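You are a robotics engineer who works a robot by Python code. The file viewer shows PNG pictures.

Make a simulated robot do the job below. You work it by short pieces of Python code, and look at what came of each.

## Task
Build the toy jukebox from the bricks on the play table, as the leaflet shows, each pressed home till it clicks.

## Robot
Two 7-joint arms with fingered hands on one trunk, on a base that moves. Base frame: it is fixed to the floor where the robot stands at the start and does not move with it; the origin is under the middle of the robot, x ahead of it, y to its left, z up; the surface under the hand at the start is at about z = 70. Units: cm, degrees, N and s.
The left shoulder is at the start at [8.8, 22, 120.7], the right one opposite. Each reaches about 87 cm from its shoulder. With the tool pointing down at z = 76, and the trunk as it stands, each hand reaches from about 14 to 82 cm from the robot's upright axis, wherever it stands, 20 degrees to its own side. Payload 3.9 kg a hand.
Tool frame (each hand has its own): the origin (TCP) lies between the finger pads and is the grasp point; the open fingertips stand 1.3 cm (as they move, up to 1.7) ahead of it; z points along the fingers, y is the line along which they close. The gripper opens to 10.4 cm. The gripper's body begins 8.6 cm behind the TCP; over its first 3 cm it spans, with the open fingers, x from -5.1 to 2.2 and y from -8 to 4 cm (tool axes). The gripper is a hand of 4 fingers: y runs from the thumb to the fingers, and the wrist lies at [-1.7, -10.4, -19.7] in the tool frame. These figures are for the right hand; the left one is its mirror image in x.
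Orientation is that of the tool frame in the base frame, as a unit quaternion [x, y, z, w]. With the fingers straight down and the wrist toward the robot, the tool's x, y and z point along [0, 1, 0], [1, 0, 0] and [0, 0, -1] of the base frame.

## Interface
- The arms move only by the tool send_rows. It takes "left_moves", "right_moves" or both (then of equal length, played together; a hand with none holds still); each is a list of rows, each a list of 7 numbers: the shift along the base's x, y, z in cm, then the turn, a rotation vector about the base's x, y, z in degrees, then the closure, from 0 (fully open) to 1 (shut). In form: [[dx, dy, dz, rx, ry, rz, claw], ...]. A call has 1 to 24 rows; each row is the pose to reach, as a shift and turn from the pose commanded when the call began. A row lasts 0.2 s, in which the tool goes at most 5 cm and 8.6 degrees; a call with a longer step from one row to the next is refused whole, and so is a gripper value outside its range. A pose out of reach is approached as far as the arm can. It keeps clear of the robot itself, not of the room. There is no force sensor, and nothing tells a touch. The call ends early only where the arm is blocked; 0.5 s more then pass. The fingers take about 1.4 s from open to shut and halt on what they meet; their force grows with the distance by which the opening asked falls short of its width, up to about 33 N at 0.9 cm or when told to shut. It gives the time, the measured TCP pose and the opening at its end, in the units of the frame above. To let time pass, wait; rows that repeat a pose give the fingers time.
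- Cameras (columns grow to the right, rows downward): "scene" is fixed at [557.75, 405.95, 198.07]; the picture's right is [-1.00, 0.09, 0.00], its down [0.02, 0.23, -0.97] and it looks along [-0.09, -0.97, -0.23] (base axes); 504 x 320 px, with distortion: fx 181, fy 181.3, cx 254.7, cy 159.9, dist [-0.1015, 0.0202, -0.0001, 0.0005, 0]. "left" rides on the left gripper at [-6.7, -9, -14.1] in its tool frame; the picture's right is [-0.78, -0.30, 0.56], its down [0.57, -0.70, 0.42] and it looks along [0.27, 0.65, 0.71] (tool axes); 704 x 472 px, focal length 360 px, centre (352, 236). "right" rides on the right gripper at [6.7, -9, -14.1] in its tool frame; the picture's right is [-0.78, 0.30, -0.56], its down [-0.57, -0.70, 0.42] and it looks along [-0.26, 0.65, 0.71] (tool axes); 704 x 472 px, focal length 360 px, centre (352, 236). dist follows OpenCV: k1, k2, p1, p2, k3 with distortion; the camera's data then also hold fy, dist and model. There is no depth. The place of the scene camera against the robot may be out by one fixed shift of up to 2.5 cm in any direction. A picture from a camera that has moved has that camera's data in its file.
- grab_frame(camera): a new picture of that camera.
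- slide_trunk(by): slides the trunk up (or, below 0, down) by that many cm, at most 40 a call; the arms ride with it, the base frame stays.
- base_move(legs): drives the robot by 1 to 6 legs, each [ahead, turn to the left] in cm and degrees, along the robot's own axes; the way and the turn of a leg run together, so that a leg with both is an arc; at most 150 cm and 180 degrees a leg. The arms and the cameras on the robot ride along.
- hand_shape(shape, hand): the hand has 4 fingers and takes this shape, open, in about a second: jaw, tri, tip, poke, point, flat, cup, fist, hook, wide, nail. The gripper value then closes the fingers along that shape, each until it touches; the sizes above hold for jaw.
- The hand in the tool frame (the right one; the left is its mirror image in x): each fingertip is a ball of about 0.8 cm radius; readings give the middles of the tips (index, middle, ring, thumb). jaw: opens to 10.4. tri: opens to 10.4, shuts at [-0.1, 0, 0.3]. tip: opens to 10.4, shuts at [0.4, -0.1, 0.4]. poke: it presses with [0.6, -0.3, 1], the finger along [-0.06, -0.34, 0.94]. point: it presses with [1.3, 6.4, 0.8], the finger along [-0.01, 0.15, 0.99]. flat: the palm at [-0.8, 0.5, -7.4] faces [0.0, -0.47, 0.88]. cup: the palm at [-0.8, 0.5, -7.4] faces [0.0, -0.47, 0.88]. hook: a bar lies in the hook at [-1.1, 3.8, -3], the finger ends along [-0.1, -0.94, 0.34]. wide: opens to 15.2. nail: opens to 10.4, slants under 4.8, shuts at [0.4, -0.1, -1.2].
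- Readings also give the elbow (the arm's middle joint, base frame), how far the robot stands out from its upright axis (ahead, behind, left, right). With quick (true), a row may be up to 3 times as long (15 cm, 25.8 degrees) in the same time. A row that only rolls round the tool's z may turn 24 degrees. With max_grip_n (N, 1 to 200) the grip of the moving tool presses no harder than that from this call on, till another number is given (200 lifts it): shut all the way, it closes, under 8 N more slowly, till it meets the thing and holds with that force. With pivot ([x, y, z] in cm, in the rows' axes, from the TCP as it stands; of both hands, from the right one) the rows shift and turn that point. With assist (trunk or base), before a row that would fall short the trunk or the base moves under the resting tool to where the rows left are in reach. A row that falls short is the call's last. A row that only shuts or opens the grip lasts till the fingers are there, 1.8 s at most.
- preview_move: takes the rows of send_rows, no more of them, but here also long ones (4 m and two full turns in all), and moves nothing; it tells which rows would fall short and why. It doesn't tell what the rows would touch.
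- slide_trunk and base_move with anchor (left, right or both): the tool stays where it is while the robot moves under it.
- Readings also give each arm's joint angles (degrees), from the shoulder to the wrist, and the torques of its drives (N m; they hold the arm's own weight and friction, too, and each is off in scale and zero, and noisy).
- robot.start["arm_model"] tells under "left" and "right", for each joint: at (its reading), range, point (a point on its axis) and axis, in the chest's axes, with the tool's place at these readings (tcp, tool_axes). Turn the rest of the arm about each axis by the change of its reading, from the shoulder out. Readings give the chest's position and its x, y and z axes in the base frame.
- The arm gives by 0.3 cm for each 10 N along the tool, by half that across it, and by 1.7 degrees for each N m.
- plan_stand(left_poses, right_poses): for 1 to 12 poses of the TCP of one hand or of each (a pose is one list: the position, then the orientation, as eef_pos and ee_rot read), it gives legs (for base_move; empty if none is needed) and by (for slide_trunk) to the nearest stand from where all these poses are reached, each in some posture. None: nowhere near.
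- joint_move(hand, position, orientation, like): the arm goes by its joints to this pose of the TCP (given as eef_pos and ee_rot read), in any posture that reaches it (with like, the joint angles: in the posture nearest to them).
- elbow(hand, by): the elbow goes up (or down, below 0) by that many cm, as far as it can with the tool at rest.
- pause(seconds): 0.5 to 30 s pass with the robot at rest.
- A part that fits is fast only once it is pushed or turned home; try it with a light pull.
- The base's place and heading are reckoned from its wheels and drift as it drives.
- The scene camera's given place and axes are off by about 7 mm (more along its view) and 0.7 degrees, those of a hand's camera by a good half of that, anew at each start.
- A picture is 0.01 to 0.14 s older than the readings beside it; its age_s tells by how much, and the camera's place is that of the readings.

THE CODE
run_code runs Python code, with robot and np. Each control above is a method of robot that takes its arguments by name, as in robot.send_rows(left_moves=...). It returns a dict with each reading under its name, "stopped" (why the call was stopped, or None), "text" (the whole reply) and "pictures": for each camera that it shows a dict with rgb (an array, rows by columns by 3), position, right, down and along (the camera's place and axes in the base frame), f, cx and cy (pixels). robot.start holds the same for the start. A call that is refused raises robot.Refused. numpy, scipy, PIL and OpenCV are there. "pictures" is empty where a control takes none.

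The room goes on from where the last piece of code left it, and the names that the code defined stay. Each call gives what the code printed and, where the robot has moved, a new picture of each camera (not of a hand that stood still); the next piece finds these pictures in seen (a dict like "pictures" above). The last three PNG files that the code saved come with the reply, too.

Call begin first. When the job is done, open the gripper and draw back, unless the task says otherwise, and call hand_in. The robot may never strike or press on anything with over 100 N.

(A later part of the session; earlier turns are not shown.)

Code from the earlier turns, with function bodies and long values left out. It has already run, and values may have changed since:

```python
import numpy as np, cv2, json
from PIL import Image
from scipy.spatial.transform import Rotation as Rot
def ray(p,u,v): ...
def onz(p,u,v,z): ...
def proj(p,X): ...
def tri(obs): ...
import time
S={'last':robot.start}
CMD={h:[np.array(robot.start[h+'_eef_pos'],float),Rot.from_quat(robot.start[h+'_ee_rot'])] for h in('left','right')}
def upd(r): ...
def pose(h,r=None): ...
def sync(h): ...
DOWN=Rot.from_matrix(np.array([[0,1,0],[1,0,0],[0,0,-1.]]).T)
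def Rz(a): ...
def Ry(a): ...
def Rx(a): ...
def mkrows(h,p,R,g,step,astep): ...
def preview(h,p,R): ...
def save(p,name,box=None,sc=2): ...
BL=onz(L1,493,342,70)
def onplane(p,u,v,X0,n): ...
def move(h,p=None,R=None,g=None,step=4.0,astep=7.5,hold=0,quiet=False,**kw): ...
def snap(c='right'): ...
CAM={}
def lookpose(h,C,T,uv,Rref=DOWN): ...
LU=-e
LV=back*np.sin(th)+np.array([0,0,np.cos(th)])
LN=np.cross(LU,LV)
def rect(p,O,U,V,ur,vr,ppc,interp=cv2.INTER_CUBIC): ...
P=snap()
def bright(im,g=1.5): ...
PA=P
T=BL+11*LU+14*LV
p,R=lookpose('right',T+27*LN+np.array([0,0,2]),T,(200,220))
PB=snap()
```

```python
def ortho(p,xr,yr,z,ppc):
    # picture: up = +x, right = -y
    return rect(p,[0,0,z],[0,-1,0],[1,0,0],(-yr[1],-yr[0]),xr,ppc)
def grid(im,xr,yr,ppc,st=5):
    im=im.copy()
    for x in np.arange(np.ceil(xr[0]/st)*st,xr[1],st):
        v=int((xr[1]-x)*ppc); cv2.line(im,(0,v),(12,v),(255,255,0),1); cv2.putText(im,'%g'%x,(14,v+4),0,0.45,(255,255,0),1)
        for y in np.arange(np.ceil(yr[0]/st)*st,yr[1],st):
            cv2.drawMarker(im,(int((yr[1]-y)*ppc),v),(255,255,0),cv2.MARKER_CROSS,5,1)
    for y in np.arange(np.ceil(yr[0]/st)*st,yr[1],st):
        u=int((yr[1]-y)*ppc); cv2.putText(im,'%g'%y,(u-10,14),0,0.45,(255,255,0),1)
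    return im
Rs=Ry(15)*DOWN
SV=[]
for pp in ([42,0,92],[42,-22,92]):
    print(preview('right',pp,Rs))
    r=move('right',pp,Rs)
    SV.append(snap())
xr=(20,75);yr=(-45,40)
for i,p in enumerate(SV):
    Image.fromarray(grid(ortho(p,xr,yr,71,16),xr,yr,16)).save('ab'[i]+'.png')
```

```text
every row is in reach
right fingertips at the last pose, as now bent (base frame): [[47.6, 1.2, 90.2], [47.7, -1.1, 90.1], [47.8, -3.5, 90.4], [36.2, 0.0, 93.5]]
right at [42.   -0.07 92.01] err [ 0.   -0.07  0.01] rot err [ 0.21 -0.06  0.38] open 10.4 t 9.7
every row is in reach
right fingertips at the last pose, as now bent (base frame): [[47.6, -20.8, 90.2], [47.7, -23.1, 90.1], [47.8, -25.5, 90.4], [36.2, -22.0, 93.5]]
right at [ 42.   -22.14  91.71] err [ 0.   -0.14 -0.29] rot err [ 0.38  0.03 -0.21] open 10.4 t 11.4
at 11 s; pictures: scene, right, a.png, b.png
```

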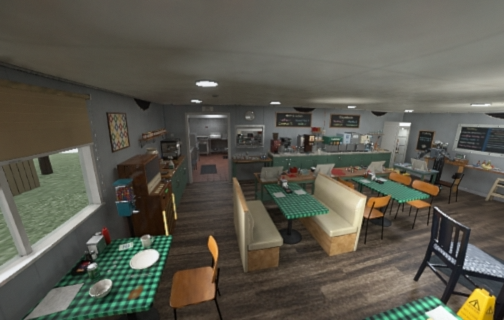

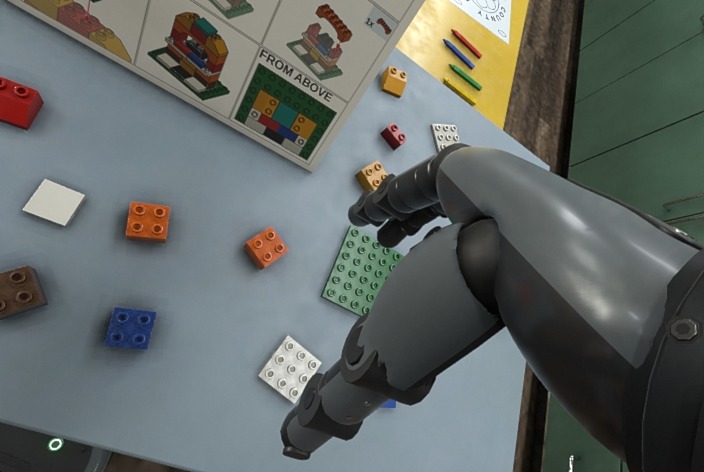

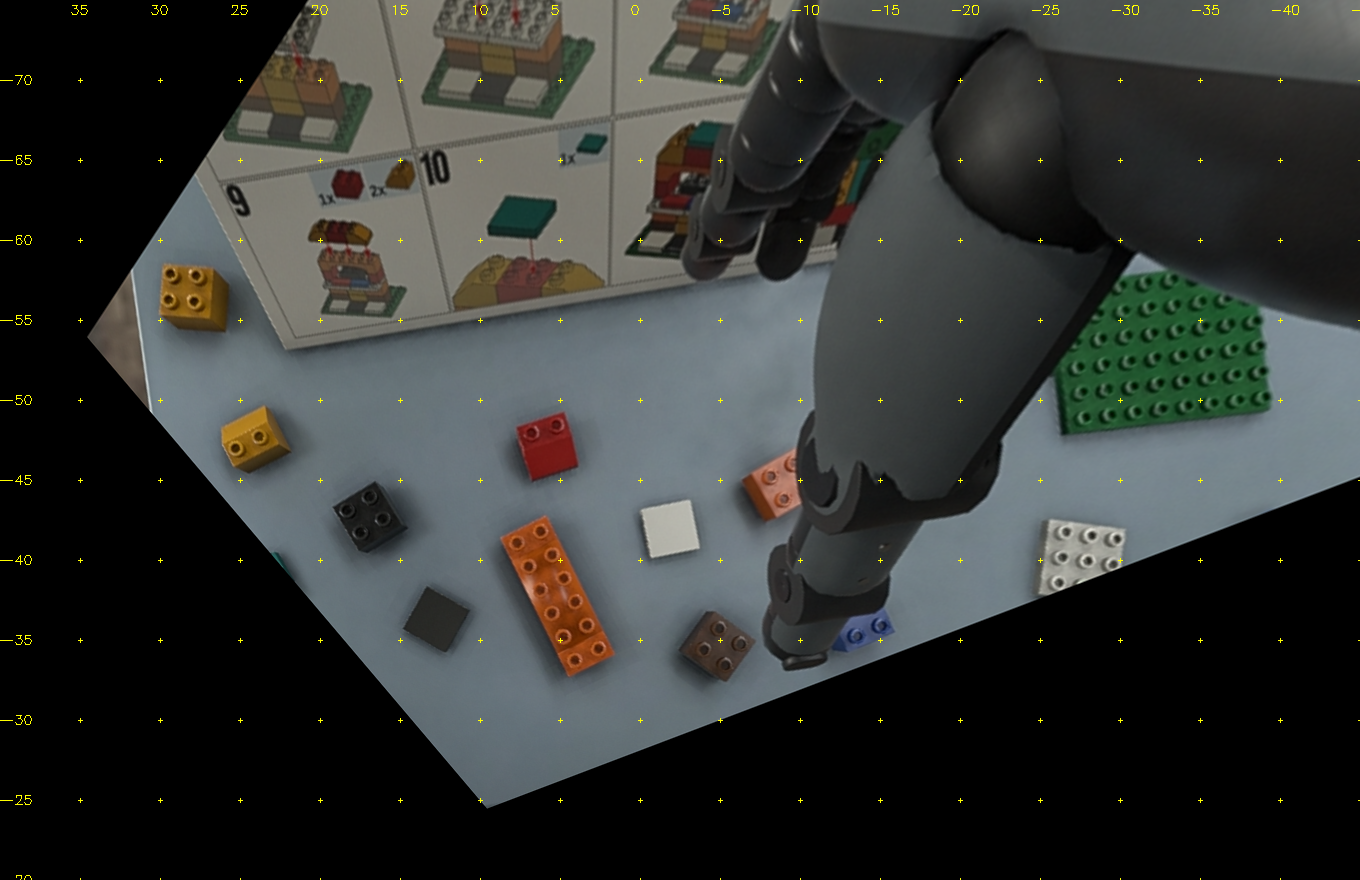

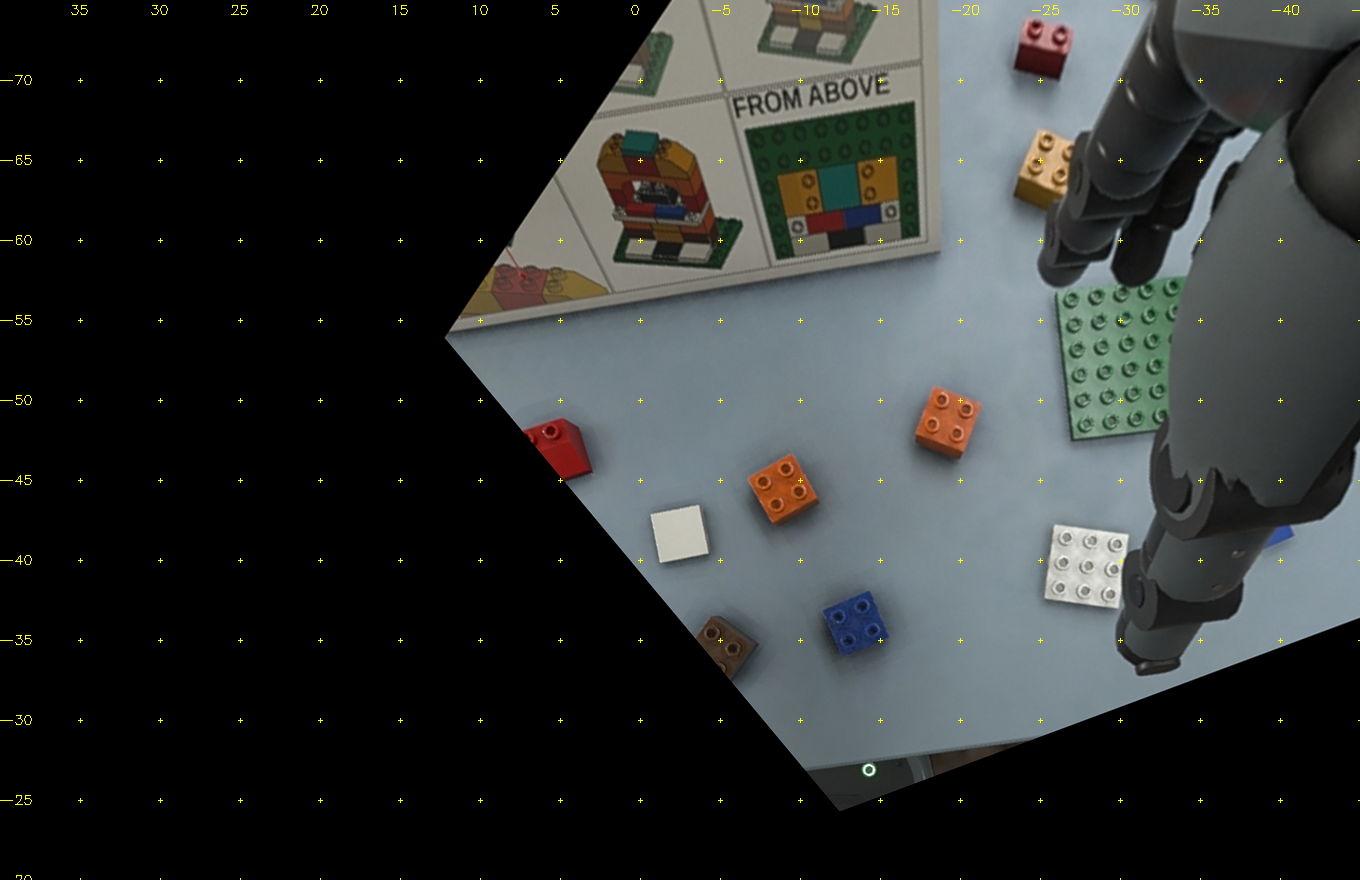

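```python
for pp,RR in (([46,-44,92],Rs),([52,-62,92],Rs),([70,-52,90],Ry(5)*DOWN)):
    print(preview('right',pp,RR))
    r=move('right',pp,RR)
    SV.append(snap())
xr=(25,95);yr=(-70,-10)
for i,p in enumerate(SV[2:]):
    Image.fromarray(grid(ortho(p,xr,yr,71,16),xr,yr,16)).save('abc'[i]+'.png')
```

```text
every row is in reach
right fingertips at the last pose, as now bent (base frame): [[51.6, -42.8, 90.2], [51.7, -45.1, 90.1], [51.8, -47.5, 90.4], [40.2, -44.0, 93.5]]
right at [ 46.43 -43.91  92.02] err [0.43 0.09 0.02] rot err [ 0.24  0.03 -0.03] open 10.4 t 13.2
every row is in reach
right fingertips at the last pose, as now bent (base frame): [[57.6, -60.8, 90.2], [57.7, -63.1, 90.1], [57.8, -65.5, 90.4], [46.2, -62.0, 93.5]]
right at [ 52.14 -61.83  91.77] err [ 0.14  0.17 -0.23] rot err [ 0.4   0.03 -0.05] open 10.4 t 14.7
every row is in reach
right fingertips at the last pose, as now bent (base frame): [[75.8, -50.8, 89.2], [75.9, -53.1, 89.1], [76.0, -55.5, 89.5], [64.0, -52.0, 90.4]]
right at [ 70.42 -51.74  90.06] err [0.42 0.26 0.06] rot err [-0.15  0.51  0.25] open 10.4 t 16.4
at 16 s; pictures: scene, right, a.png, b.png, c.png
```

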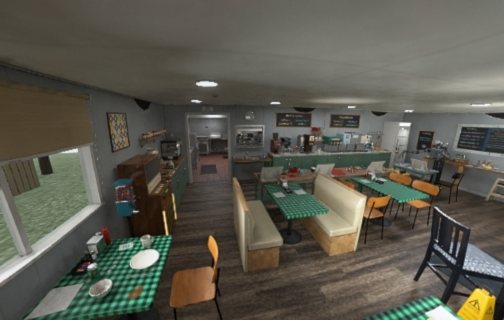

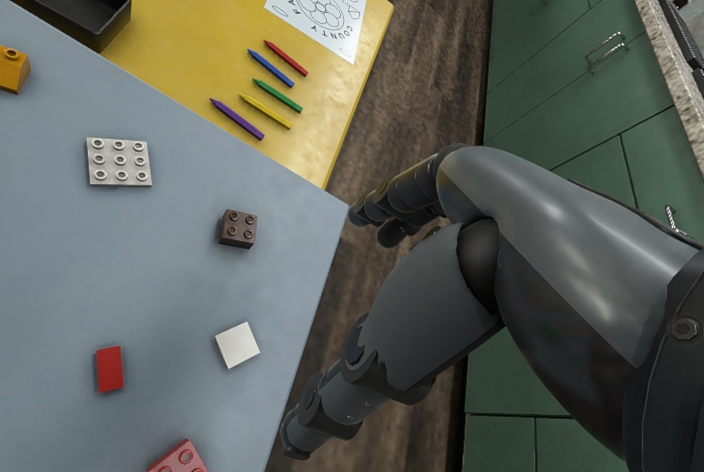

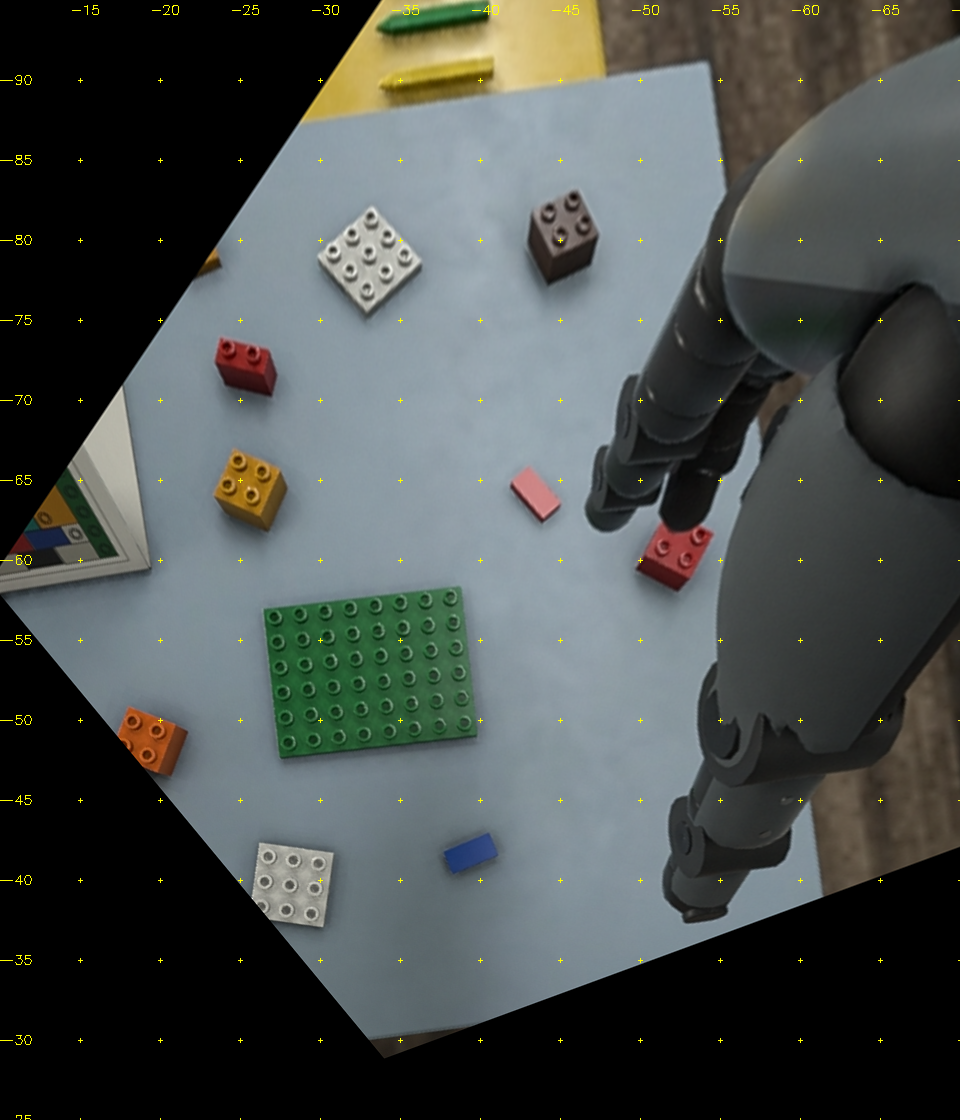

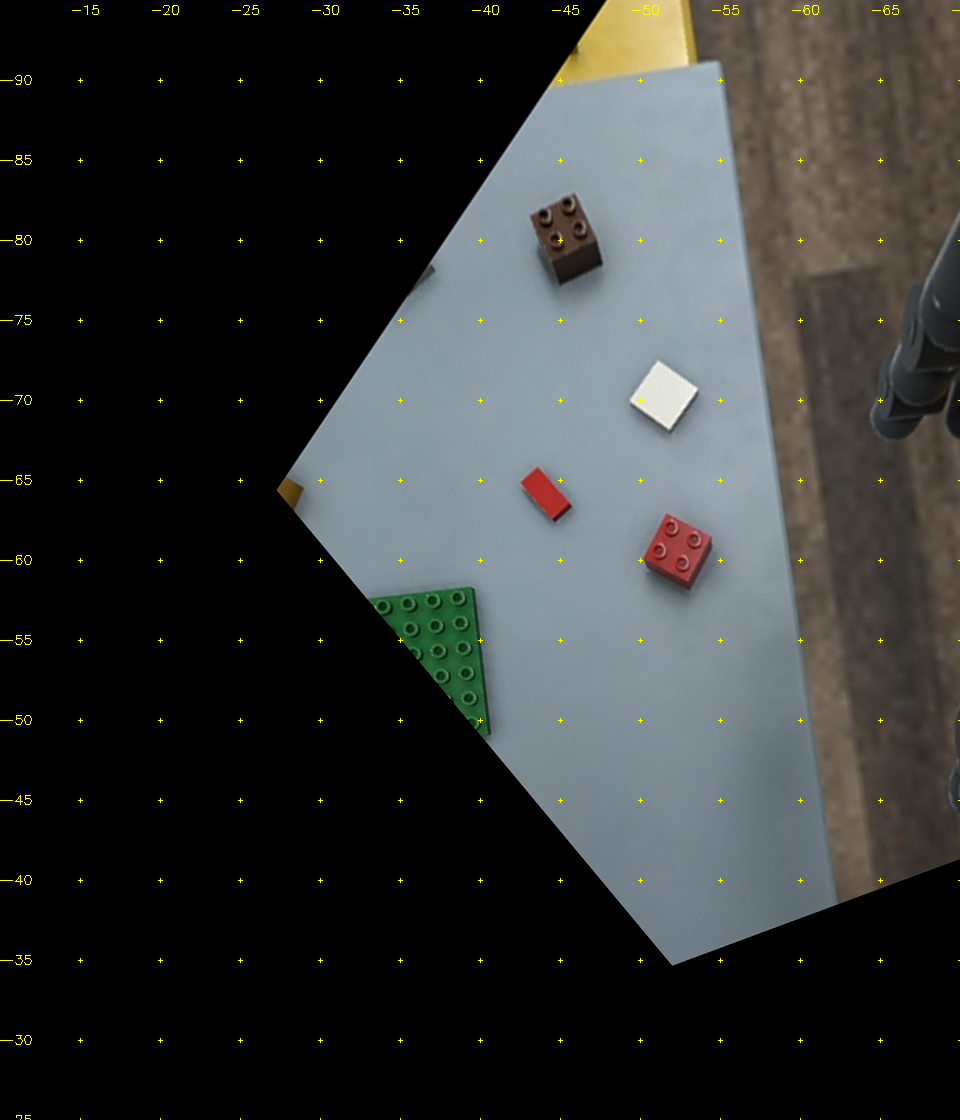

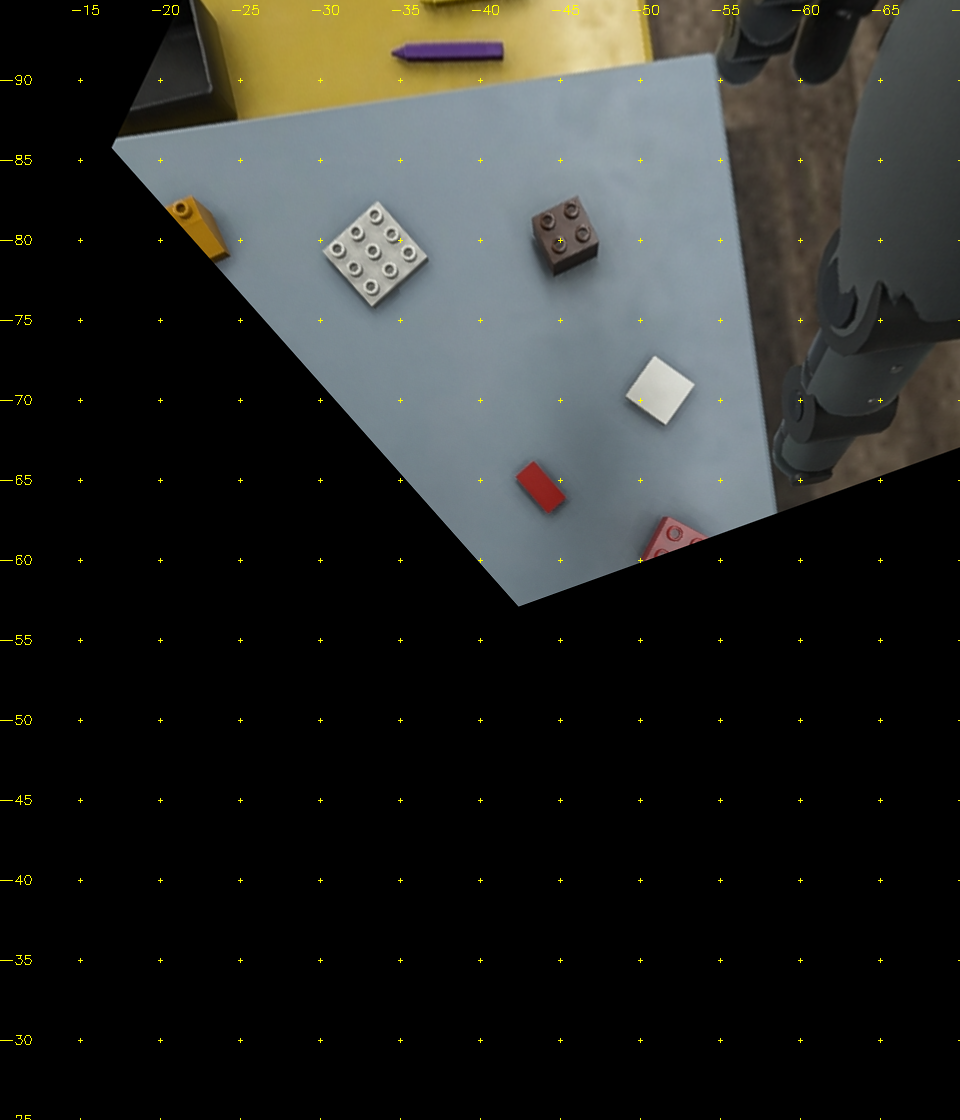

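```python
def rest(t=0.5): return upd(robot.pause(seconds=t))
BP=np.array([53.2,-33.2,70.3])
CAL=[]
def view(h,T,R,uv,dist):
    c,M=CAM[h]; dt=M@np.array([(uv[0]-352)/360.2,(uv[1]-236)/360.2,1]);dt/=np.linalg.norm(dt)
    C=np.array(T)-dist*R.apply(dt)
    return C-R.apply(c)
for R,uv,d in ((DOWN,(200,270),26),(Rz(25)*Ry(10)*DOWN,(200,270),27),(Rz(-30)*Ry(10)*DOWN,(190,260),27)):
    pp=view('right',BP,R,uv,d); print(pp)
    print(preview('right',pp,R))
```

```text
[ 51.28 -40.15  79.72]
every row is in reach
right fingertips at the last pose, as now bent (base frame): [[57.2, -38.9, 79.4], [57.3, -41.2, 79.3], [57.3, -43.6, 79.7], [45.3, -40.2, 79.6]]
[ 55.68 -39.72  80.87]
every row is in reach
right fingertips at the last pose, as now bent (base frame): [[60.4, -36.2, 79.5], [61.4, -38.2, 79.4], [62.5, -40.4, 79.8], [50.3, -42.2, 81.8]]
[ 48.65 -39.67  80.79]
every row is in reach
right fingertips at the last pose, as now bent (base frame): [[54.2, -41.5, 79.5], [53.2, -43.5, 79.3], [52.0, -45.6, 79.7], [43.5, -36.7, 81.8]]
at 16 s; pictures: scene
```

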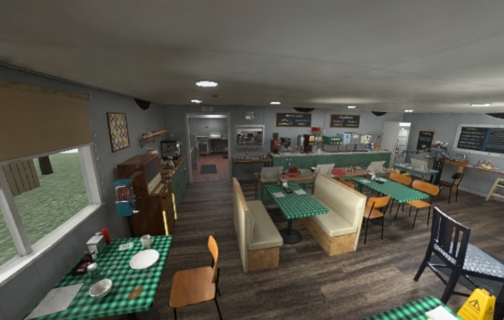

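```python
def shot(h='right',t=0.6):
    rest(t); return snap(h)
for R,uv,d in ((DOWN,(200,270),26),(Rz(25)*Ry(10)*DOWN,(200,270),27),(Rz(-30)*Ry(10)*DOWN,(190,260),27)):
    pp=view('right',BP,R,uv,d)
    move('right',pp,R)
    CAL.append(shot()); t,Rm=CAL[-1]['tool'];p=CAL[-1]
    print(t-pp,(Rm*R.inv()).as_rotvec(degrees=True),Rm.inv().apply(p['position']-t), S['last']['robot x, y, heading'],S['last']['chest position'])
save(CAL[0],'a.png',(50,120,380,420),4)
```

```text
right at [ 51.09 -40.11  79.81] err [-0.19  0.04  0.09] rot err [0.08 0.08 0.32] open 10.4 t 18.4
[-0.2   0.03  0.13] [0.08 0.24 0.32] [  6.7   -9.06 -14.  ] [0.4, -0.07, -0.0] [-0.02, -0.01, 119.73]
right at [ 55.85 -39.47  80.73] err [ 0.17  0.25 -0.14] rot err [-0.22  0.18  0.18] open 10.4 t 20.3
[0.12 0.2  0.11] [-0.02  0.05  0.17] [  6.64  -8.94 -13.86] [0.4, -0.07, -0.0] [-0.04, 0.08, 119.59]
right at [ 48.73 -39.77  80.87] err [ 0.08 -0.1   0.08] rot err [ 0.25 -0.32 -0.16] open 10.4 t 22.9
[ 0.1  -0.07  0.09] [ 0.31 -0.17  0.1 ] [  6.8   -9.03 -14.04] [0.4, -0.07, -0.0] [-0.02, 0.07, 119.59]
at 23 s; pictures: scene, right, a.png
```

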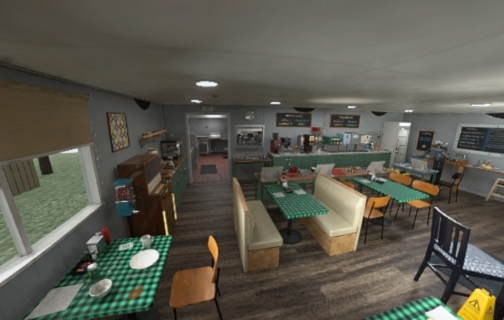

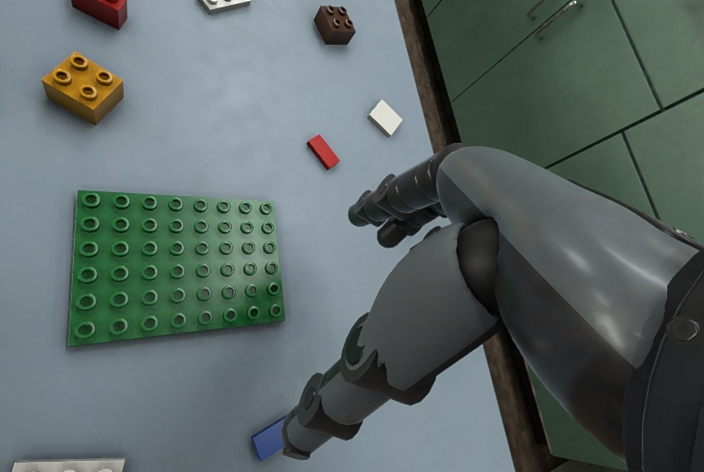

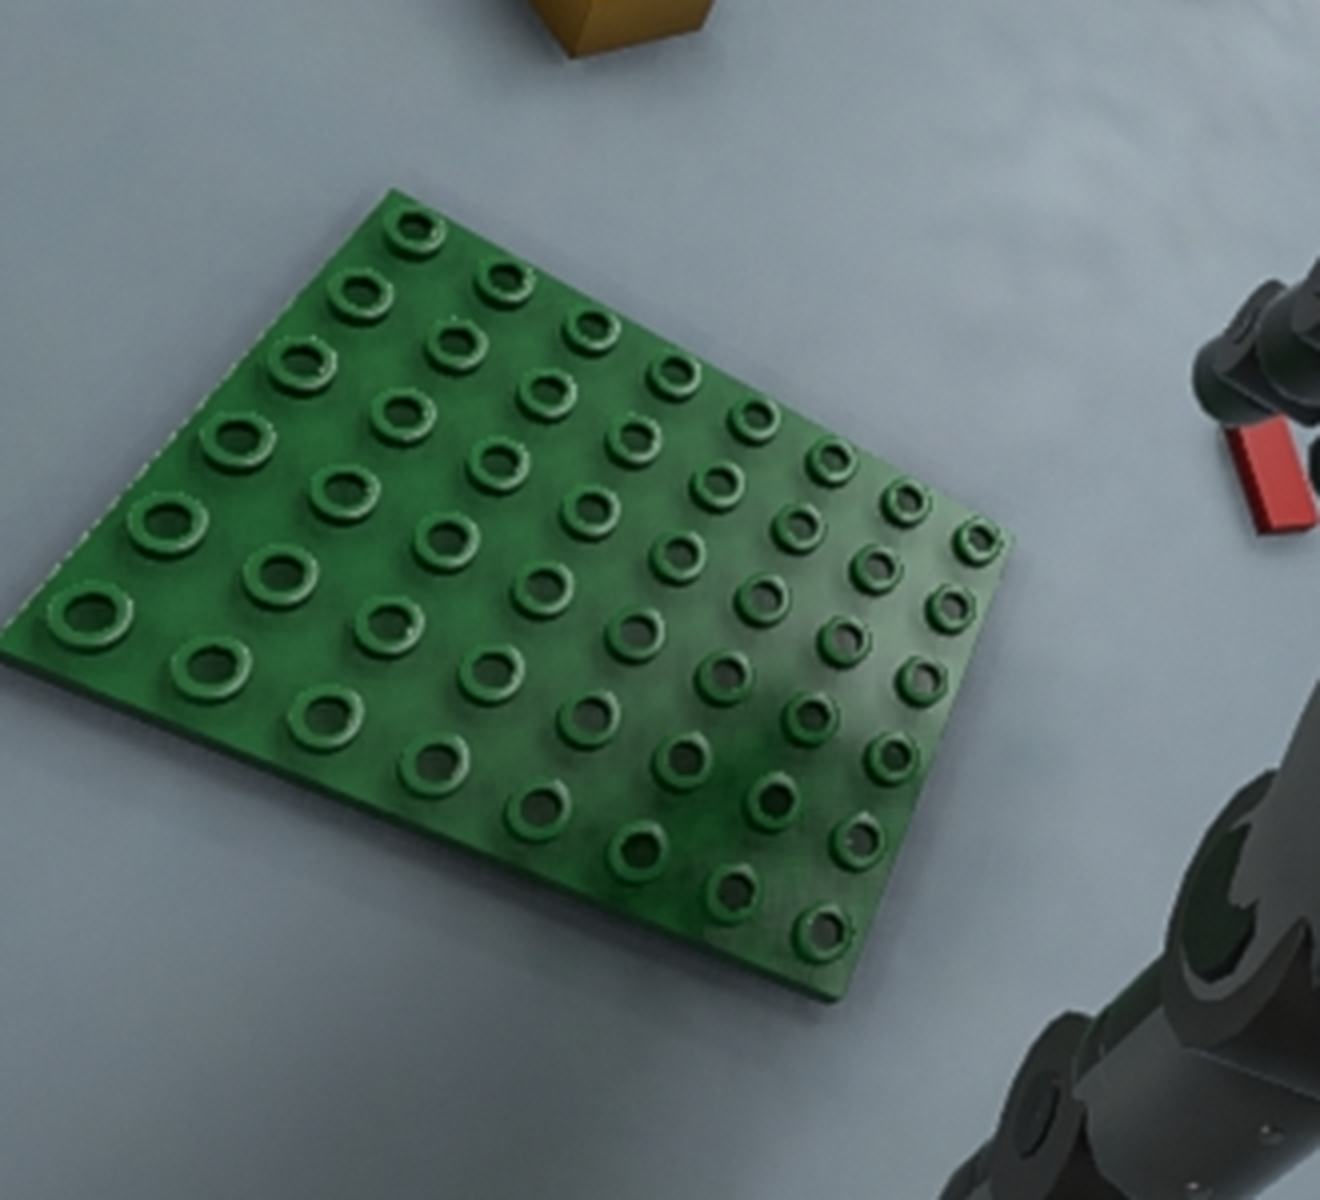

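```python
for R,uv,d in ((Rz(-55)*Ry(20)*DOWN,(190,250),25),(Rx(15)*Ry(25)*DOWN,(190,240),26),(Rx(-20)*Ry(5)*DOWN,(190,260),28),(Ry(-20)*DOWN,(200,300),30),(Rz(45)*DOWN,(230,300),28),(Rz(7)*DOWN,(230,300),36),(Rz(7)*DOWN,(230,300),23)):
    pp=view('right',BP,R,uv,d)
    txt=preview('right',pp,R)
    print(pp,txt)
```

```text
[ 46.98 -38.53  78.7 ] every row is in reach
right fingertips at the last pose, as now bent (base frame): [[51.1, -42.3, 76.4], [49.2, -43.7, 76.3], [47.3, -45.1, 76.6], [43.7, -33.9, 80.7]]
[ 54.16 -43.89  77.01] every row is in reach
right fingertips at the last pose, as now bent (base frame): [[59.4, -42.0, 74.7], [59.4, -44.2, 73.9], [59.6, -46.6, 73.7], [48.7, -44.5, 79.4]]
[ 51.24 -36.77  83.66] every row is in reach
right fingertips at the last pose, as now bent (base frame): [[57.1, -35.9, 82.5], [57.2, -38.1, 83.2], [57.2, -40.2, 84.4], [45.2, -36.6, 84.1]]
[ 46.73 -38.89  82.59] every row is in reach
right fingertips at the last pose, as now bent (base frame): [[52.4, -37.7, 84.3], [52.5, -40.0, 84.3], [52.4, -42.4, 84.6], [41.1, -38.9, 80.5]]
[ 54.58 -37.53  81.7 ] every row is in reach
right fingertips at the last pose, as now bent (base frame): [[57.9, -32.5, 81.4], [59.6, -34.1, 81.3], [61.3, -35.7, 81.7], [50.3, -41.8, 81.6]]
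[ 48.4  -37.1   89.01] every row is in reach
right fingertips at the last pose, as now bent (base frame): [[54.1, -35.2, 88.7], [54.5, -37.4, 88.6], [54.8, -39.8, 89.0], [42.4, -37.8, 88.9]]
[ 53.64 -37.69  77.13] every row is in reach
right fingertips at the last pose, as now bent (base frame): [[59.3, -35.8, 76.8], [59.7, -38.0, 76.7], [60.0, -40.4, 77.1], [47.7, -38.4, 77.0]]
at 23 s; pictures: scene
```

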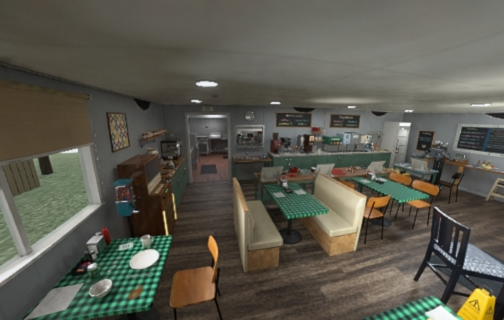

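```python
for R,uv,d in ((Rz(-55)*Ry(20)*DOWN,(190,250),26),(Rx(15)*Ry(25)*DOWN,(190,240),29),(Rx(-20)*Ry(5)*DOWN,(190,260),28),(Ry(-20)*DOWN,(200,300),30),(Rz(45)*DOWN,(230,300),28),(Rz(7)*DOWN,(230,300),36),(Rz(7)*DOWN,(220,290),23.5)):
    pp=view('right',BP,R,uv,d)
    move('right',pp,R,quiet=True)
    CAL.append(shot()); t,Rm=CAL[-1]['tool'];p=CAL[-1]
    print(t-pp,(Rm*R.inv()).as_rotvec(degrees=True),Rm.inv().apply(p['position']-t))
from scipy import ndimage as ndi, optimize as opt
PIT=1.6;HB=1.92;HP=0.64;SH=0.34;SR=0.48;SRI=0.28
def seg(a,b,n1,n2,ds=0.15,trim=0.1):
    a=np.array(a,float);b=np.array(b,float);L=np.linalg.norm(b-a);T=(b-a)/L
    s=np.linspace(trim,L-trim,max(2,int(L/ds)))
    return [np.r_[a+T*x,T,n1,n2] for x in s]
def circ(c,r,n=14):
    return [np.r_[c[0]+r*np.cos(a),c[1]+r*np.sin(a),c[2],-np.sin(a),np.cos(a),0,0,0,1,0,0,1] for a in np.arange(n)*2*np.pi/n]
def boxmodel(nx,ny,h,studs=True,gap=0.01,bottom=True,inner=True):
    # origin: centre of the bottom face
    a=nx*PIT/2-gap;b=ny*PIT/2-gap;E=[]
    C=[(a,b),(-a,b),(-a,-b),(a,-b)];N=[(0,1,0),(-1,0,0),(0,-1,0),(1,0,0)]
    for i in range(4):
        c0,c1=C[i],C[(i+1)%4]
        E+=seg((*c0,h),(*c1,h),N[i],(0,0,1))
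        if bottom: E+=seg((*c0,0),(*c1,0),N[i],(0,0,-1))
        E+=seg((*c0,0),(*c0,h),N[i],N[i-1])
    if studs:
        for i in range(nx):
            for j in range(ny):
                c=((i-(nx-1)/2)*PIT,(j-(ny-1)/2)*PIT,h+SH)
                E+=circ(c,SR)
                if inner: E+=circ(c,SRI,10)
    return np.array(E)
def grads(p,s):
    k='G%g'%s
    if k not in p:
        im=np.sqrt(p['rgb'].astype(np.float32)+4)*12
        p[k]=np.concatenate([np.stack([ndi.gaussian_filter(im[...,c],s,order=o) for c in range(3)],-1) for o in((0,1),(1,0))],-1)*s
    return p[k]
def samp(G,q):
    q=q-0.5
    x=np.clip(q[:,0],0,G.shape[1]-1.001);y=np.clip(q[:,1],0,G.shape[0]-1.001)
    x0=x.astype(int);y0=y.astype(int);fx=(x-x0)[:,None];fy=(y-y0)[:,None]
    return G[y0,x0]*(1-fx)*(1-fy)+G[y0,x0+1]*fx*(1-fy)+G[y0+1,x0]*(1-fx)*fy+G[y0+1,x0+1]*fx*fy
def vis(p,E,t,R):
    X=R.apply(E[:,:3])+t; v=np.array(p['position'])-X; v/=np.linalg.norm(v,axis=1)[:,None]
    ok=((R.apply(E[:,6:9])*v).sum(1)>0.03)|((R.apply(E[:,9:12])*v).sum(1)>0.03)
    q=proj(p,X); ok&=(q[:,0]>2)&(q[:,0]<702)&(q[:,1]>2)&(q[:,1]<470)
    if p.get('mask') is not None:
        ok&=~p['mask'][np.clip(q[:,1].astype(int),0,471),np.clip(q[:,0].astype(int),0,703)]
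    return ok
def escore(p,E,t,R,s,sat=6.):
    X=R.apply(E[:,:3])+t;q=proj(p,X);d=proj(p,X+0.01*R.apply(E[:,3:6]))-q
    n=np.stack([-d[:,1],d[:,0]],1);n/=np.linalg.norm(n,axis=1)[:,None]+1e-12
    g=samp(grads(p,s),q);gn=np.linalg.norm(g[:,:3]*n[:,:1]+g[:,3:]*n[:,1:],axis=1)
    return np.log1p(gn/sat*2).sum()
def fit(ps,E,t,R,dof=(0,1,5),sig=(2.0,1.2,0.8),search=None):
    if isinstance(ps,dict): ps=[ps]
    t=np.array(t,float);sc=np.array([1,1,1,15,15,15.])
    def ap(x,t,R):
        z=np.zeros(6);z[list(dof)]=x;z*=sc
        return t+z[:3],Rot.from_rotvec(z[3:],degrees=True)*R
    if search:
        rg,st,angs=search;best=(-1,)
        for a in angs:
            Ra=Rz(a)*R;Es=[E[vis(p,E,t,Ra)][::2] for p in ps];n=sum(map(len,Es))
            for dx in np.arange(-rg,rg+1e-6,st):
                for dy in np.arange(-rg,rg+1e-6,st):
                    tt=t+[dx,dy,0];v=sum(escore(p,e,tt,Ra,1.5) for p,e in zip(ps,Es))/n
                    if v>best[0]: best=(v,tt,Ra)
        _,t,R=best
    for s in sig:
        Es=[E[vis(p,E,t,R)] for p in ps];n=sum(map(len,Es))
        f=lambda x:-sum(escore(p,e,*ap(x,t,R),s) for p,e in zip(ps,Es))/n
        k=len(dof)
        r=opt.minimize(f,np.zeros(k),method='Nelder-Mead',options=dict(initial_simplex=np.vstack([np.zeros(k),np.eye(k)*0.04*s]),xatol=1e-3,fatol=1e-5,maxfev=300*k))
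        t,R=ap(r.x,t,R)
    return t,R,-r.fun
def overlay(p,items,name=None,sc=5,pad=18,box=None,gain=1.0):
    qs=[proj(p,R.apply(E[vis(p,E,t,R),:3])+t) for E,t,R in items]
    if box is None:
        q=qs[0];box=(max(0,int(q[:,0].min()-pad)),max(0,int(q[:,1].min()-pad)),min(704,int(q[:,0].max()+pad)),min(472,int(q[:,1].max()+pad)))
    im=np.array(Image.fromarray(p['rgb']).crop(box).resize((int((box[2]-box[0])*sc),int((box[3]-box[1])*sc)),Image.BICUBIC))
    if gain!=1: im=(255*(im/255.)**(1/gain)).astype(np.uint8)
    for q,col in zip(qs,[(255,0,255),(255,255,0),(0,255,255),(255,255,255)]*8):
        for u,v in q: cv2.circle(im,(int((u-box[0])*sc),int((v-box[1])*sc)),1,col,-1)
    if name: Image.fromarray(im).save(name)
    return im
def yaw(R): return R.as_euler('zyx',degrees=True)[0]
MB=boxmodel(6,8,HP)
t0=time.time()
t,R,s=fit(CAL[0],MB,[53.2,-33.2,69.8],Rz(6.5),dof=(0,1,2,5),search=(0.8,0.1,[-1,0,1]));print(t,yaw(R),s,time.time()-t0)
overlay(CAL[0],[(MB,t,R)],'a.png',sc=4)
```

```text
[-0.06 -0.05 -0.04] [0.17 0.01 0.09] [  6.74  -8.87 -14.1 ]
[0.06 0.04 0.05] [-0.08 -0.05  0.1 ] [  6.59  -9.04 -14.01]
[0.02 0.02 0.04] [ 0.27  0.24 -0.16] [  6.6   -8.96 -14.06]
[-0.03 -0.01 -0.11] [0.12 0.13 0.27] [  6.79  -8.93 -14.05]
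[0.01 0.08 0.05] [ 0.34  0.23 -0.18] [  6.65  -8.98 -13.99]
[ 0.01 -0.02 -0.12] [ 0.09 -0.08 -0.19] [  6.71  -9.08 -14.05]
[-0.25 -0.12 -0.1 ] [ 0.14  0.33 -0.03] [  6.75  -8.9  -13.93]
[ 53.37 -33.13  69.58] 6.400712339759646 1.714377758770838 1.2420668601989746
at 39 s; pictures: scene, right, a.png
```

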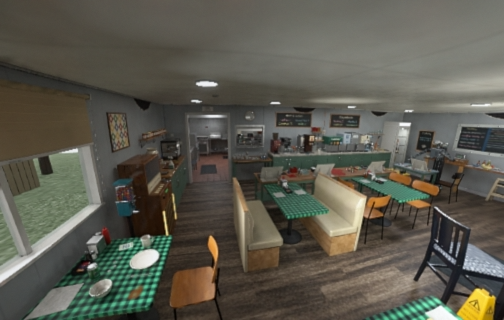

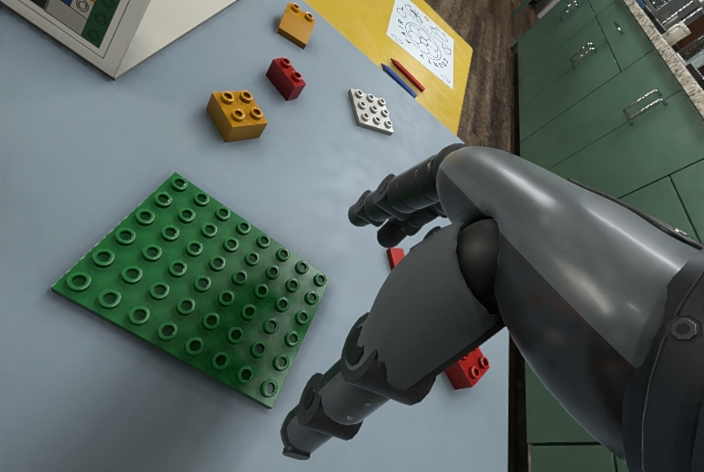

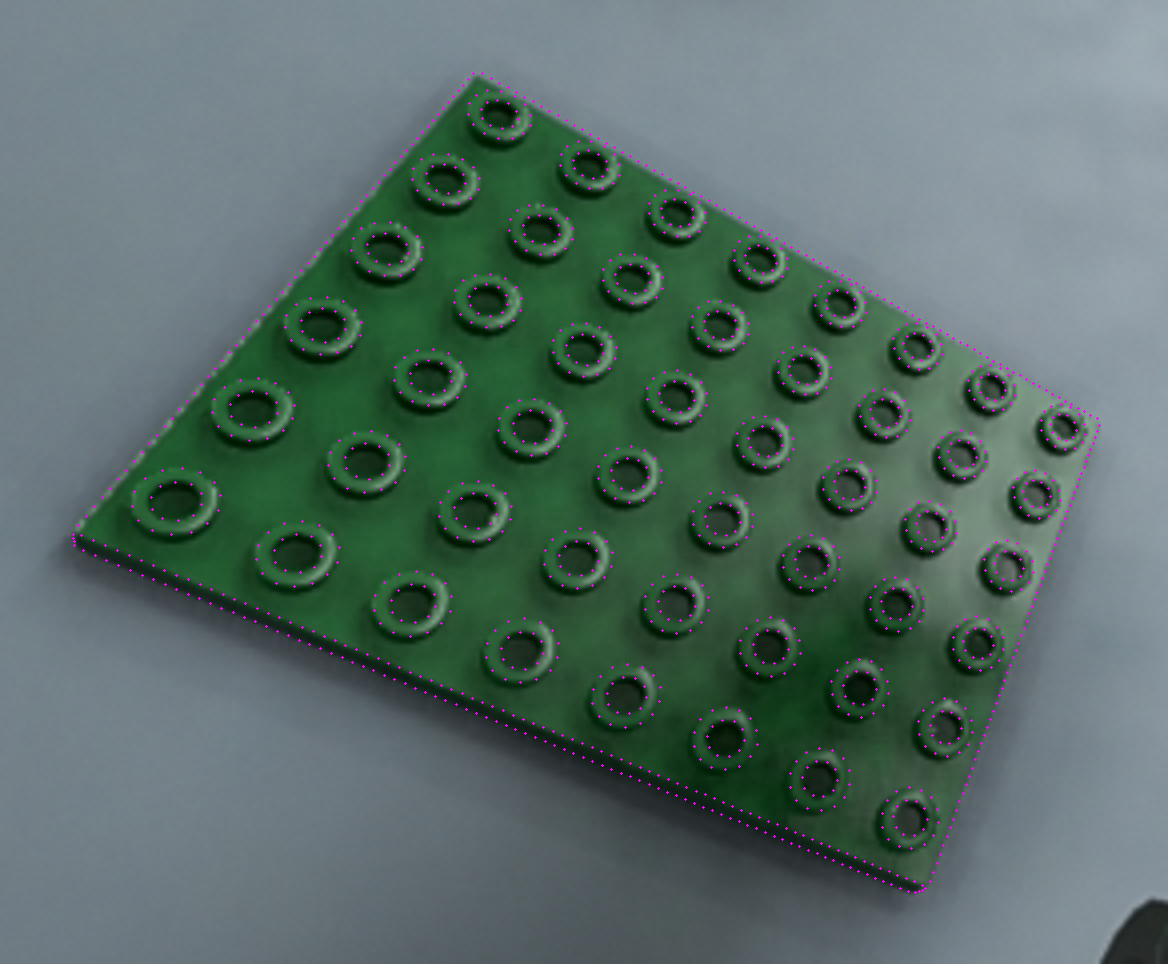

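```python
FT=[]
for p in CAL:
    tt,RR,s=fit(p,MB,[53.37,-33.13,69.58],Rz(6.4),dof=(0,1,2,5),search=(0.6,0.1,[0]))
    tt,RR,s=fit(p,MB,tt,RR,dof=range(6),sig=(1.2,0.8))
    FT.append((tt,RR));print(tt,RR.as_rotvec(degrees=True),s)
def bm(x):
    global SH,SR,SRI
    SH,SR,SRI=x[1],x[2],x[3]
    return boxmodel(6,8,x[0],gap=x[4])
x=np.array([0.64,0.34,0.48,0.28,0.01])
for it in range(3):
    def f(x):
        E=bm(x); return -np.mean([escore(p,E[vis(p,E,t,R)],t+[0,0,hprev-x[0]-x[1]],R,0.8)/vis(p,E,t,R).sum() for p,(t,R) in zip(CAL,FT)])
    hprev=x[0]+x[1]
    r=opt.minimize(f,x,method='Nelder-Mead',options=dict(initial_simplex=np.vstack([x,x+np.diag([-.08,-.05,-.02,-.02,.03])]),xatol=2e-3,fatol=1e-4));x=r.x;MB=bm(x);print(x.round(3).tolist(),r.fun)
    FT=[fit(p,MB,t+[0,0,hprev-x[0]-x[1]],R,dof=range(6),sig=(0.8,))[:2] for p,(t,R) in zip(CAL,FT)]
for tt,RR in FT: print(tt,RR.as_rotvec(degrees=True))
overlay(CAL[-1],[(MB,*FT[-1])],'a.png',sc=4)
```

```text
[ 53.37 -33.13  69.59] [-0.96  0.    6.14] 1.7325009131789753
[ 53.39 -33.17  69.49] [-1.33  0.26  6.26] 1.6471762499017153
[ 53.24 -33.15  69.64] [2.26 3.17 6.57] 1.4760103103911713
[ 53.11 -33.24  69.45] [2.04 2.6  6.38] 1.4640542263000222
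[ 53.22 -32.91  69.61] [-0.63  0.59  6.57] 1.6958387152336387
[ 53.3  -33.39  69.27] [-1.21 -0.34  6.2 ] 1.6610832074379622
[ 53.65 -32.97  69.75] [-0.65 -0.05  6.17] 2.0157774983847925
[ 53.39 -32.95  69.66] [-0.81  0.03  6.03] 1.7737855443829167
[ 53.45 -33.11  69.33] [-0.54 -1.09  6.32] 1.606211719095146
[ 53.41 -32.99  69.51] [-0.89 -0.01  6.25] 1.728926432870128
[0.547, 0.434, 0.47, 0.282, 0.013] -1.697288689289134
[0.535, 0.455, 0.469, 0.282, 0.016] -1.7011334689510504
[0.531, 0.464, 0.469, 0.282, 0.018] -1.7019440271230735
[ 53.36 -33.13  69.6 ] [-0.71 -0.07  6.22]
[ 53.39 -33.17  69.52] [-1.24  0.04  6.26]
[ 53.23 -33.14  69.66] [2.52 3.22 6.6 ]
[ 53.14 -33.23  69.34] [2.48 1.21 6.36]
[ 53.22 -32.91  69.62] [-0.3   0.42  6.59]
[ 53.32 -33.4   69.22] [-1.16 -0.52  6.19]
[ 53.65 -32.97  69.75] [-0.61  0.01  6.18]
[ 53.39 -32.94  69.67] [-0.53 -0.24  6.1 ]
[ 53.45 -33.1   69.31] [-0.81 -0.91  6.23]
[ 53.41 -32.98  69.52] [-0.67 -0.1   6.29]
at 39 s; pictures: a.png
```

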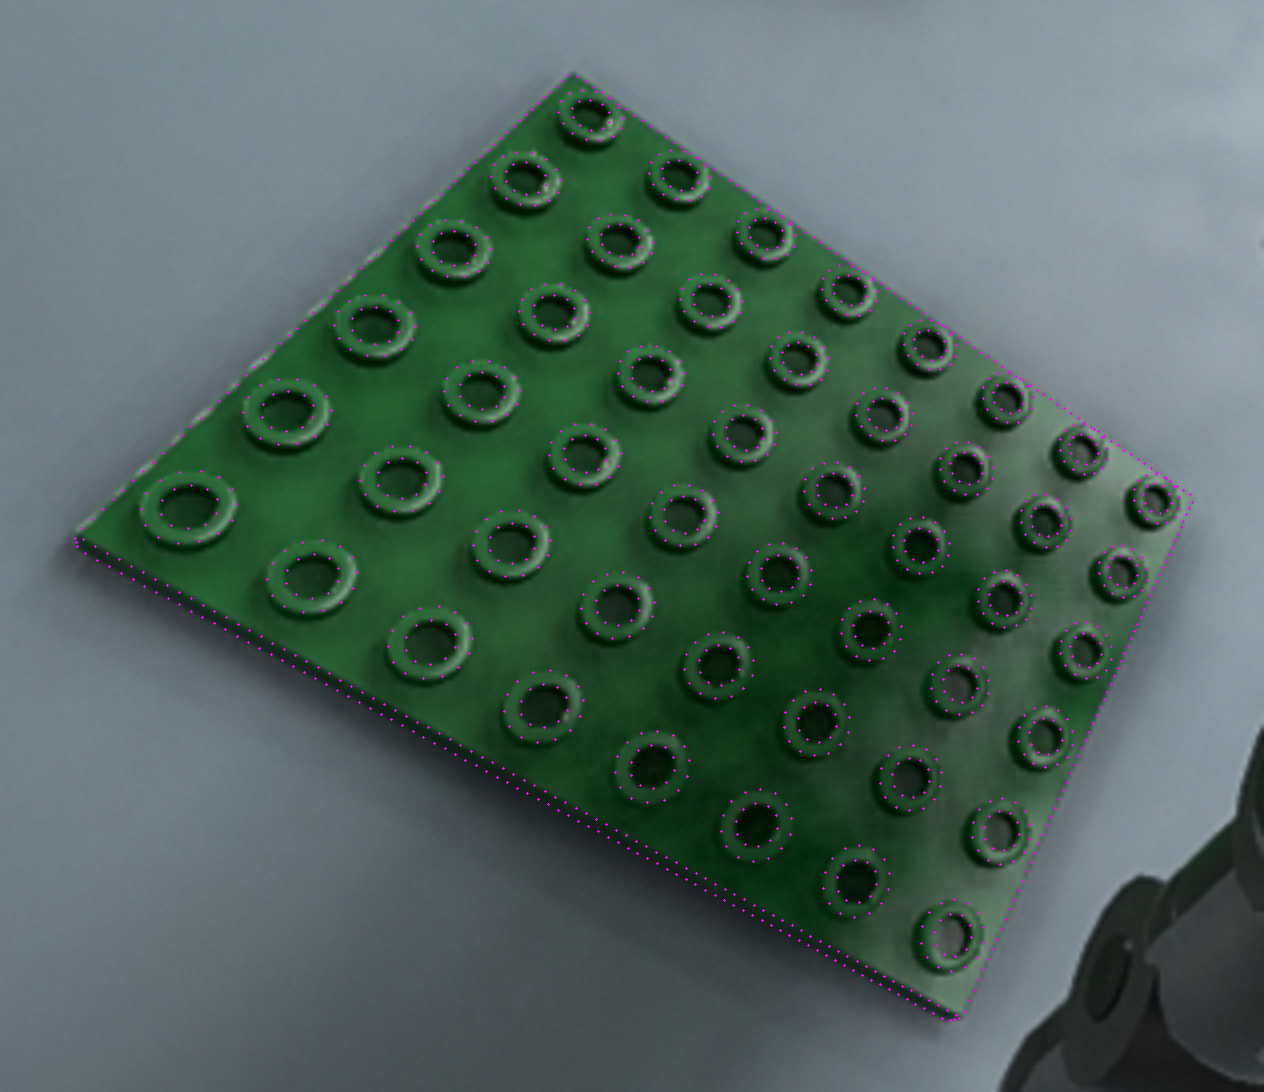

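```python
def campose(p): return np.array(p['position']),np.array([p['right'],p['down'],p['along']]).T
def withcam(p,c,M,f=None):
    q=p.copy(); q['position']=c;q['right'],q['down'],q['along']=M.T
    if f: q['f']=f
    return q
def ortho_(M):
    U,_,V=np.linalg.svd(M);return U@V
def corr(p,x):
    c,M=campose(p);M=ortho_(M)
    return withcam(p,c+M@x[:3],M@Rot.from_rotvec(x[3:6],degrees=True).as_matrix(),p['f']*(1+x[6]/100) if len(x)>6 else None)
for p in CAL:
    for s in (2.0,1.5,1.2,0.8): grads(p,s)
STUD=np.array([((i-2.5)*PIT,(j-3.5)*PIT,0.99) for i in range(6) for j in range(8)])
def solve(idx,usef=False,useS=False,src=None):
    src=src or CAL
    obs=[proj(CAL[i],FT[i][1].apply(STUD)+FT[i][0]) for i in idx]
    def res(x):
        xx=np.r_[x[:6],x[10]*usef]
        X=Rz(x[9]).apply(STUD*(1+useS*x[11]/100))+x[6:9]
        return np.concatenate([(proj(corr(src[i],xx),X)-o).ravel() for i,o in zip(idx,obs)]+[x[10:]*1e-3])
    r=opt.least_squares(res,np.r_[np.zeros(6),53.4,-33,69.6,6.2,0,0],loss='soft_l1',f_scale=0.5)
    e=res(r.x)[:-2].reshape(len(idx),-1,2)
    print(r.x.round(3).tolist());print(' rms',np.sqrt((e**2).mean((1,2))),'\n mean',e.mean(1).T)
    return r.x
good=[0,1,4,5,6,7,8,9]
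x=solve(good);solve(good,False,True);solve(good,True,True)
# the same with the poses from the tool readings
def fromtool(p,h='right'):
    t,R=p['tool'];c=np.array([6.7,-9,-14.05]);return withcam(p,t+R.apply(c),R.as_matrix()@CAM[h][1])
solve(good,src=[fromtool(p) for p in CAL])
```

```text
[0.295, -0.118, -0.534, 0.434, -0.264, -0.413, 53.256, -32.927, 70.145, 7.048, 0.0, 0.0]
 rms [0.78 1.52 0.95 1.95 1.57 0.4  0.33 0.52] 
 mean [[-0.8  -1.65 -0.19  1.62 -0.05  0.01  0.27  0.57]
 [-0.73 -1.33  1.31 -2.16  2.18  0.44 -0.25  0.41]]
[0.761, -0.304, -1.446, 0.48, -0.326, -0.333, 53.363, -32.901, 70.204, 7.002, 0.0, 3.889]
 rms [0.51 0.77 1.9  2.07 1.09 0.35 0.73 0.27] 
 mean [[-0.62 -0.82  0.    2.53  0.19  0.08 -0.1   0.13]
 [-0.31 -0.61  2.69 -1.29  1.49  0.43 -0.72  0.11]]
[0.689, -0.263, -1.232, 0.63, -0.136, -0.398, 53.363, -32.899, 70.221, 7.099, -1.164, 3.896]
 rms [0.51 0.75 1.98 2.09 1.06 0.39 0.65 0.22] 
 mean [[-0.62 -0.82  0.02  2.62  0.22  0.08 -0.11  0.09]
 [-0.3  -0.57  2.8  -1.21  1.45  0.47 -0.67  0.09]]
[0.212, -0.11, -0.539, 0.358, -0.361, -0.968, 53.008, -32.889, 70.158, 7.585, 0.0, 0.0]
 rms [0.5  0.67 1.58 2.92 0.49 0.34 0.53 0.44] 
 mean [[-0.54 -0.9   0.09  3.76 -0.03  0.09  0.02  0.17]
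 [ 0.29 -0.11  2.22 -1.55  0.45  0.37 -0.57 -0.51]]
at 39 s; pictures: none, as the robot has not moved
```

```python
p0=CMD['right'][0].copy();R=CMD['right'][1]
TS=[]
for d in ([0,0,0],[0.3,0,0],[0.6,0,0],[0.6,0.3,0],[0.6,0.6,0],[0.3,0.6,0],[0,0.6,0],[0,0.3,0],[0,0,0],[0,0,0]):
    move('right',p0+d,R,quiet=True);p=shot();TS.append((np.array(d),p))
ref=TS[0][1]
tr,Rr=FT[-1]
c0,M0=campose(ref)
tr,Rr,_=fit(ref,MB,tr,Rr,dof=range(6),sig=(1.2,0.8))
for d,p in TS:
    q=withcam(p,c0+d,M0)
    t,R_,s=fit(q,MB,tr,Rr,dof=(0,1,2,5),sig=(1.5,0.8))
    c,M=campose(p)
    print(d,'img',tr-t,'cam',c-c0-d,Rot.from_matrix(M@M0.T).as_rotvec(degrees=True),'tool',p['tool'][0]-p0-d,(p['tool'][1]*R.inv()).as_rotvec(degrees=True))
```

```text
[0 0 0] img [-0.  0.  0.] cam [0. 0. 0.] [-0. -0. -0.] tool [-0.24 -0.13 -0.11] [ 0.14  0.33 -0.03]
[0.3 0.  0. ] img [ 0.03  0.08 -0.01] cam [0.09 0.09 0.17] [-0.03  0.02 -0.02] tool [-0.1  -0.02 -0.12] [ 0.14  0.33 -0.03]
[0.6 0.  0. ] img [ 0.03  0.05 -0.03] cam [0.02 0.   0.01] [-0.04  0.01  0.01] tool [-0.2  -0.08 -0.2 ] [ 0.14  0.33 -0.03]
[0.6 0.3 0. ] img [0.05 0.06 0.07] cam [ 0.03 -0.04  0.22] [-0.1  0.   0. ] tool [-0.14 -0.02  0.01] [ 0.14  0.33 -0.03]
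[0.6 0.6 0. ] img [0.11 0.11 0.04] cam [0.17 0.03 0.15] [ 0.02  0.06 -0.07] tool [-0.02  0.    0.03] [ 0.14  0.33 -0.03]
[0.3 0.6 0. ] img [0.11 0.13 0.03] cam [0.06 0.04 0.22] [-0.   -0.02  0.05] tool [-0.02  0.02 -0.09] [ 0.14  0.33 -0.03]
[0.  0.6 0. ] img [ 0.19  0.15 -0.  ] cam [0.22 0.13 0.19] [0.03 0.08 0.01] tool [ 0.01  0.02 -0.18] [ 0.14  0.33 -0.03]
[0.  0.3 0. ] img [0.22 0.1  0.08] cam [ 0.27 -0.06  0.19] [-0.07  0.05  0.  ] tool [ 0.1  -0.08  0.03] [ 0.14  0.33 -0.03]
[0 0 0] img [ 0.2   0.   -0.03] cam [ 0.21 -0.13  0.  ] [-0.02  0.05 -0.  ] tool [ 0.03 -0.12 -0.2 ] [ 0.14  0.33 -0.03]
[0 0 0] img [ 0.2   0.   -0.03] cam [ 0.22 -0.12  0.  ] [-0.03  0.05 -0.  ] tool [ 0.03 -0.12 -0.2 ] [ 0.14  0.33 -0.03]
at 50 s; pictures: scene
```

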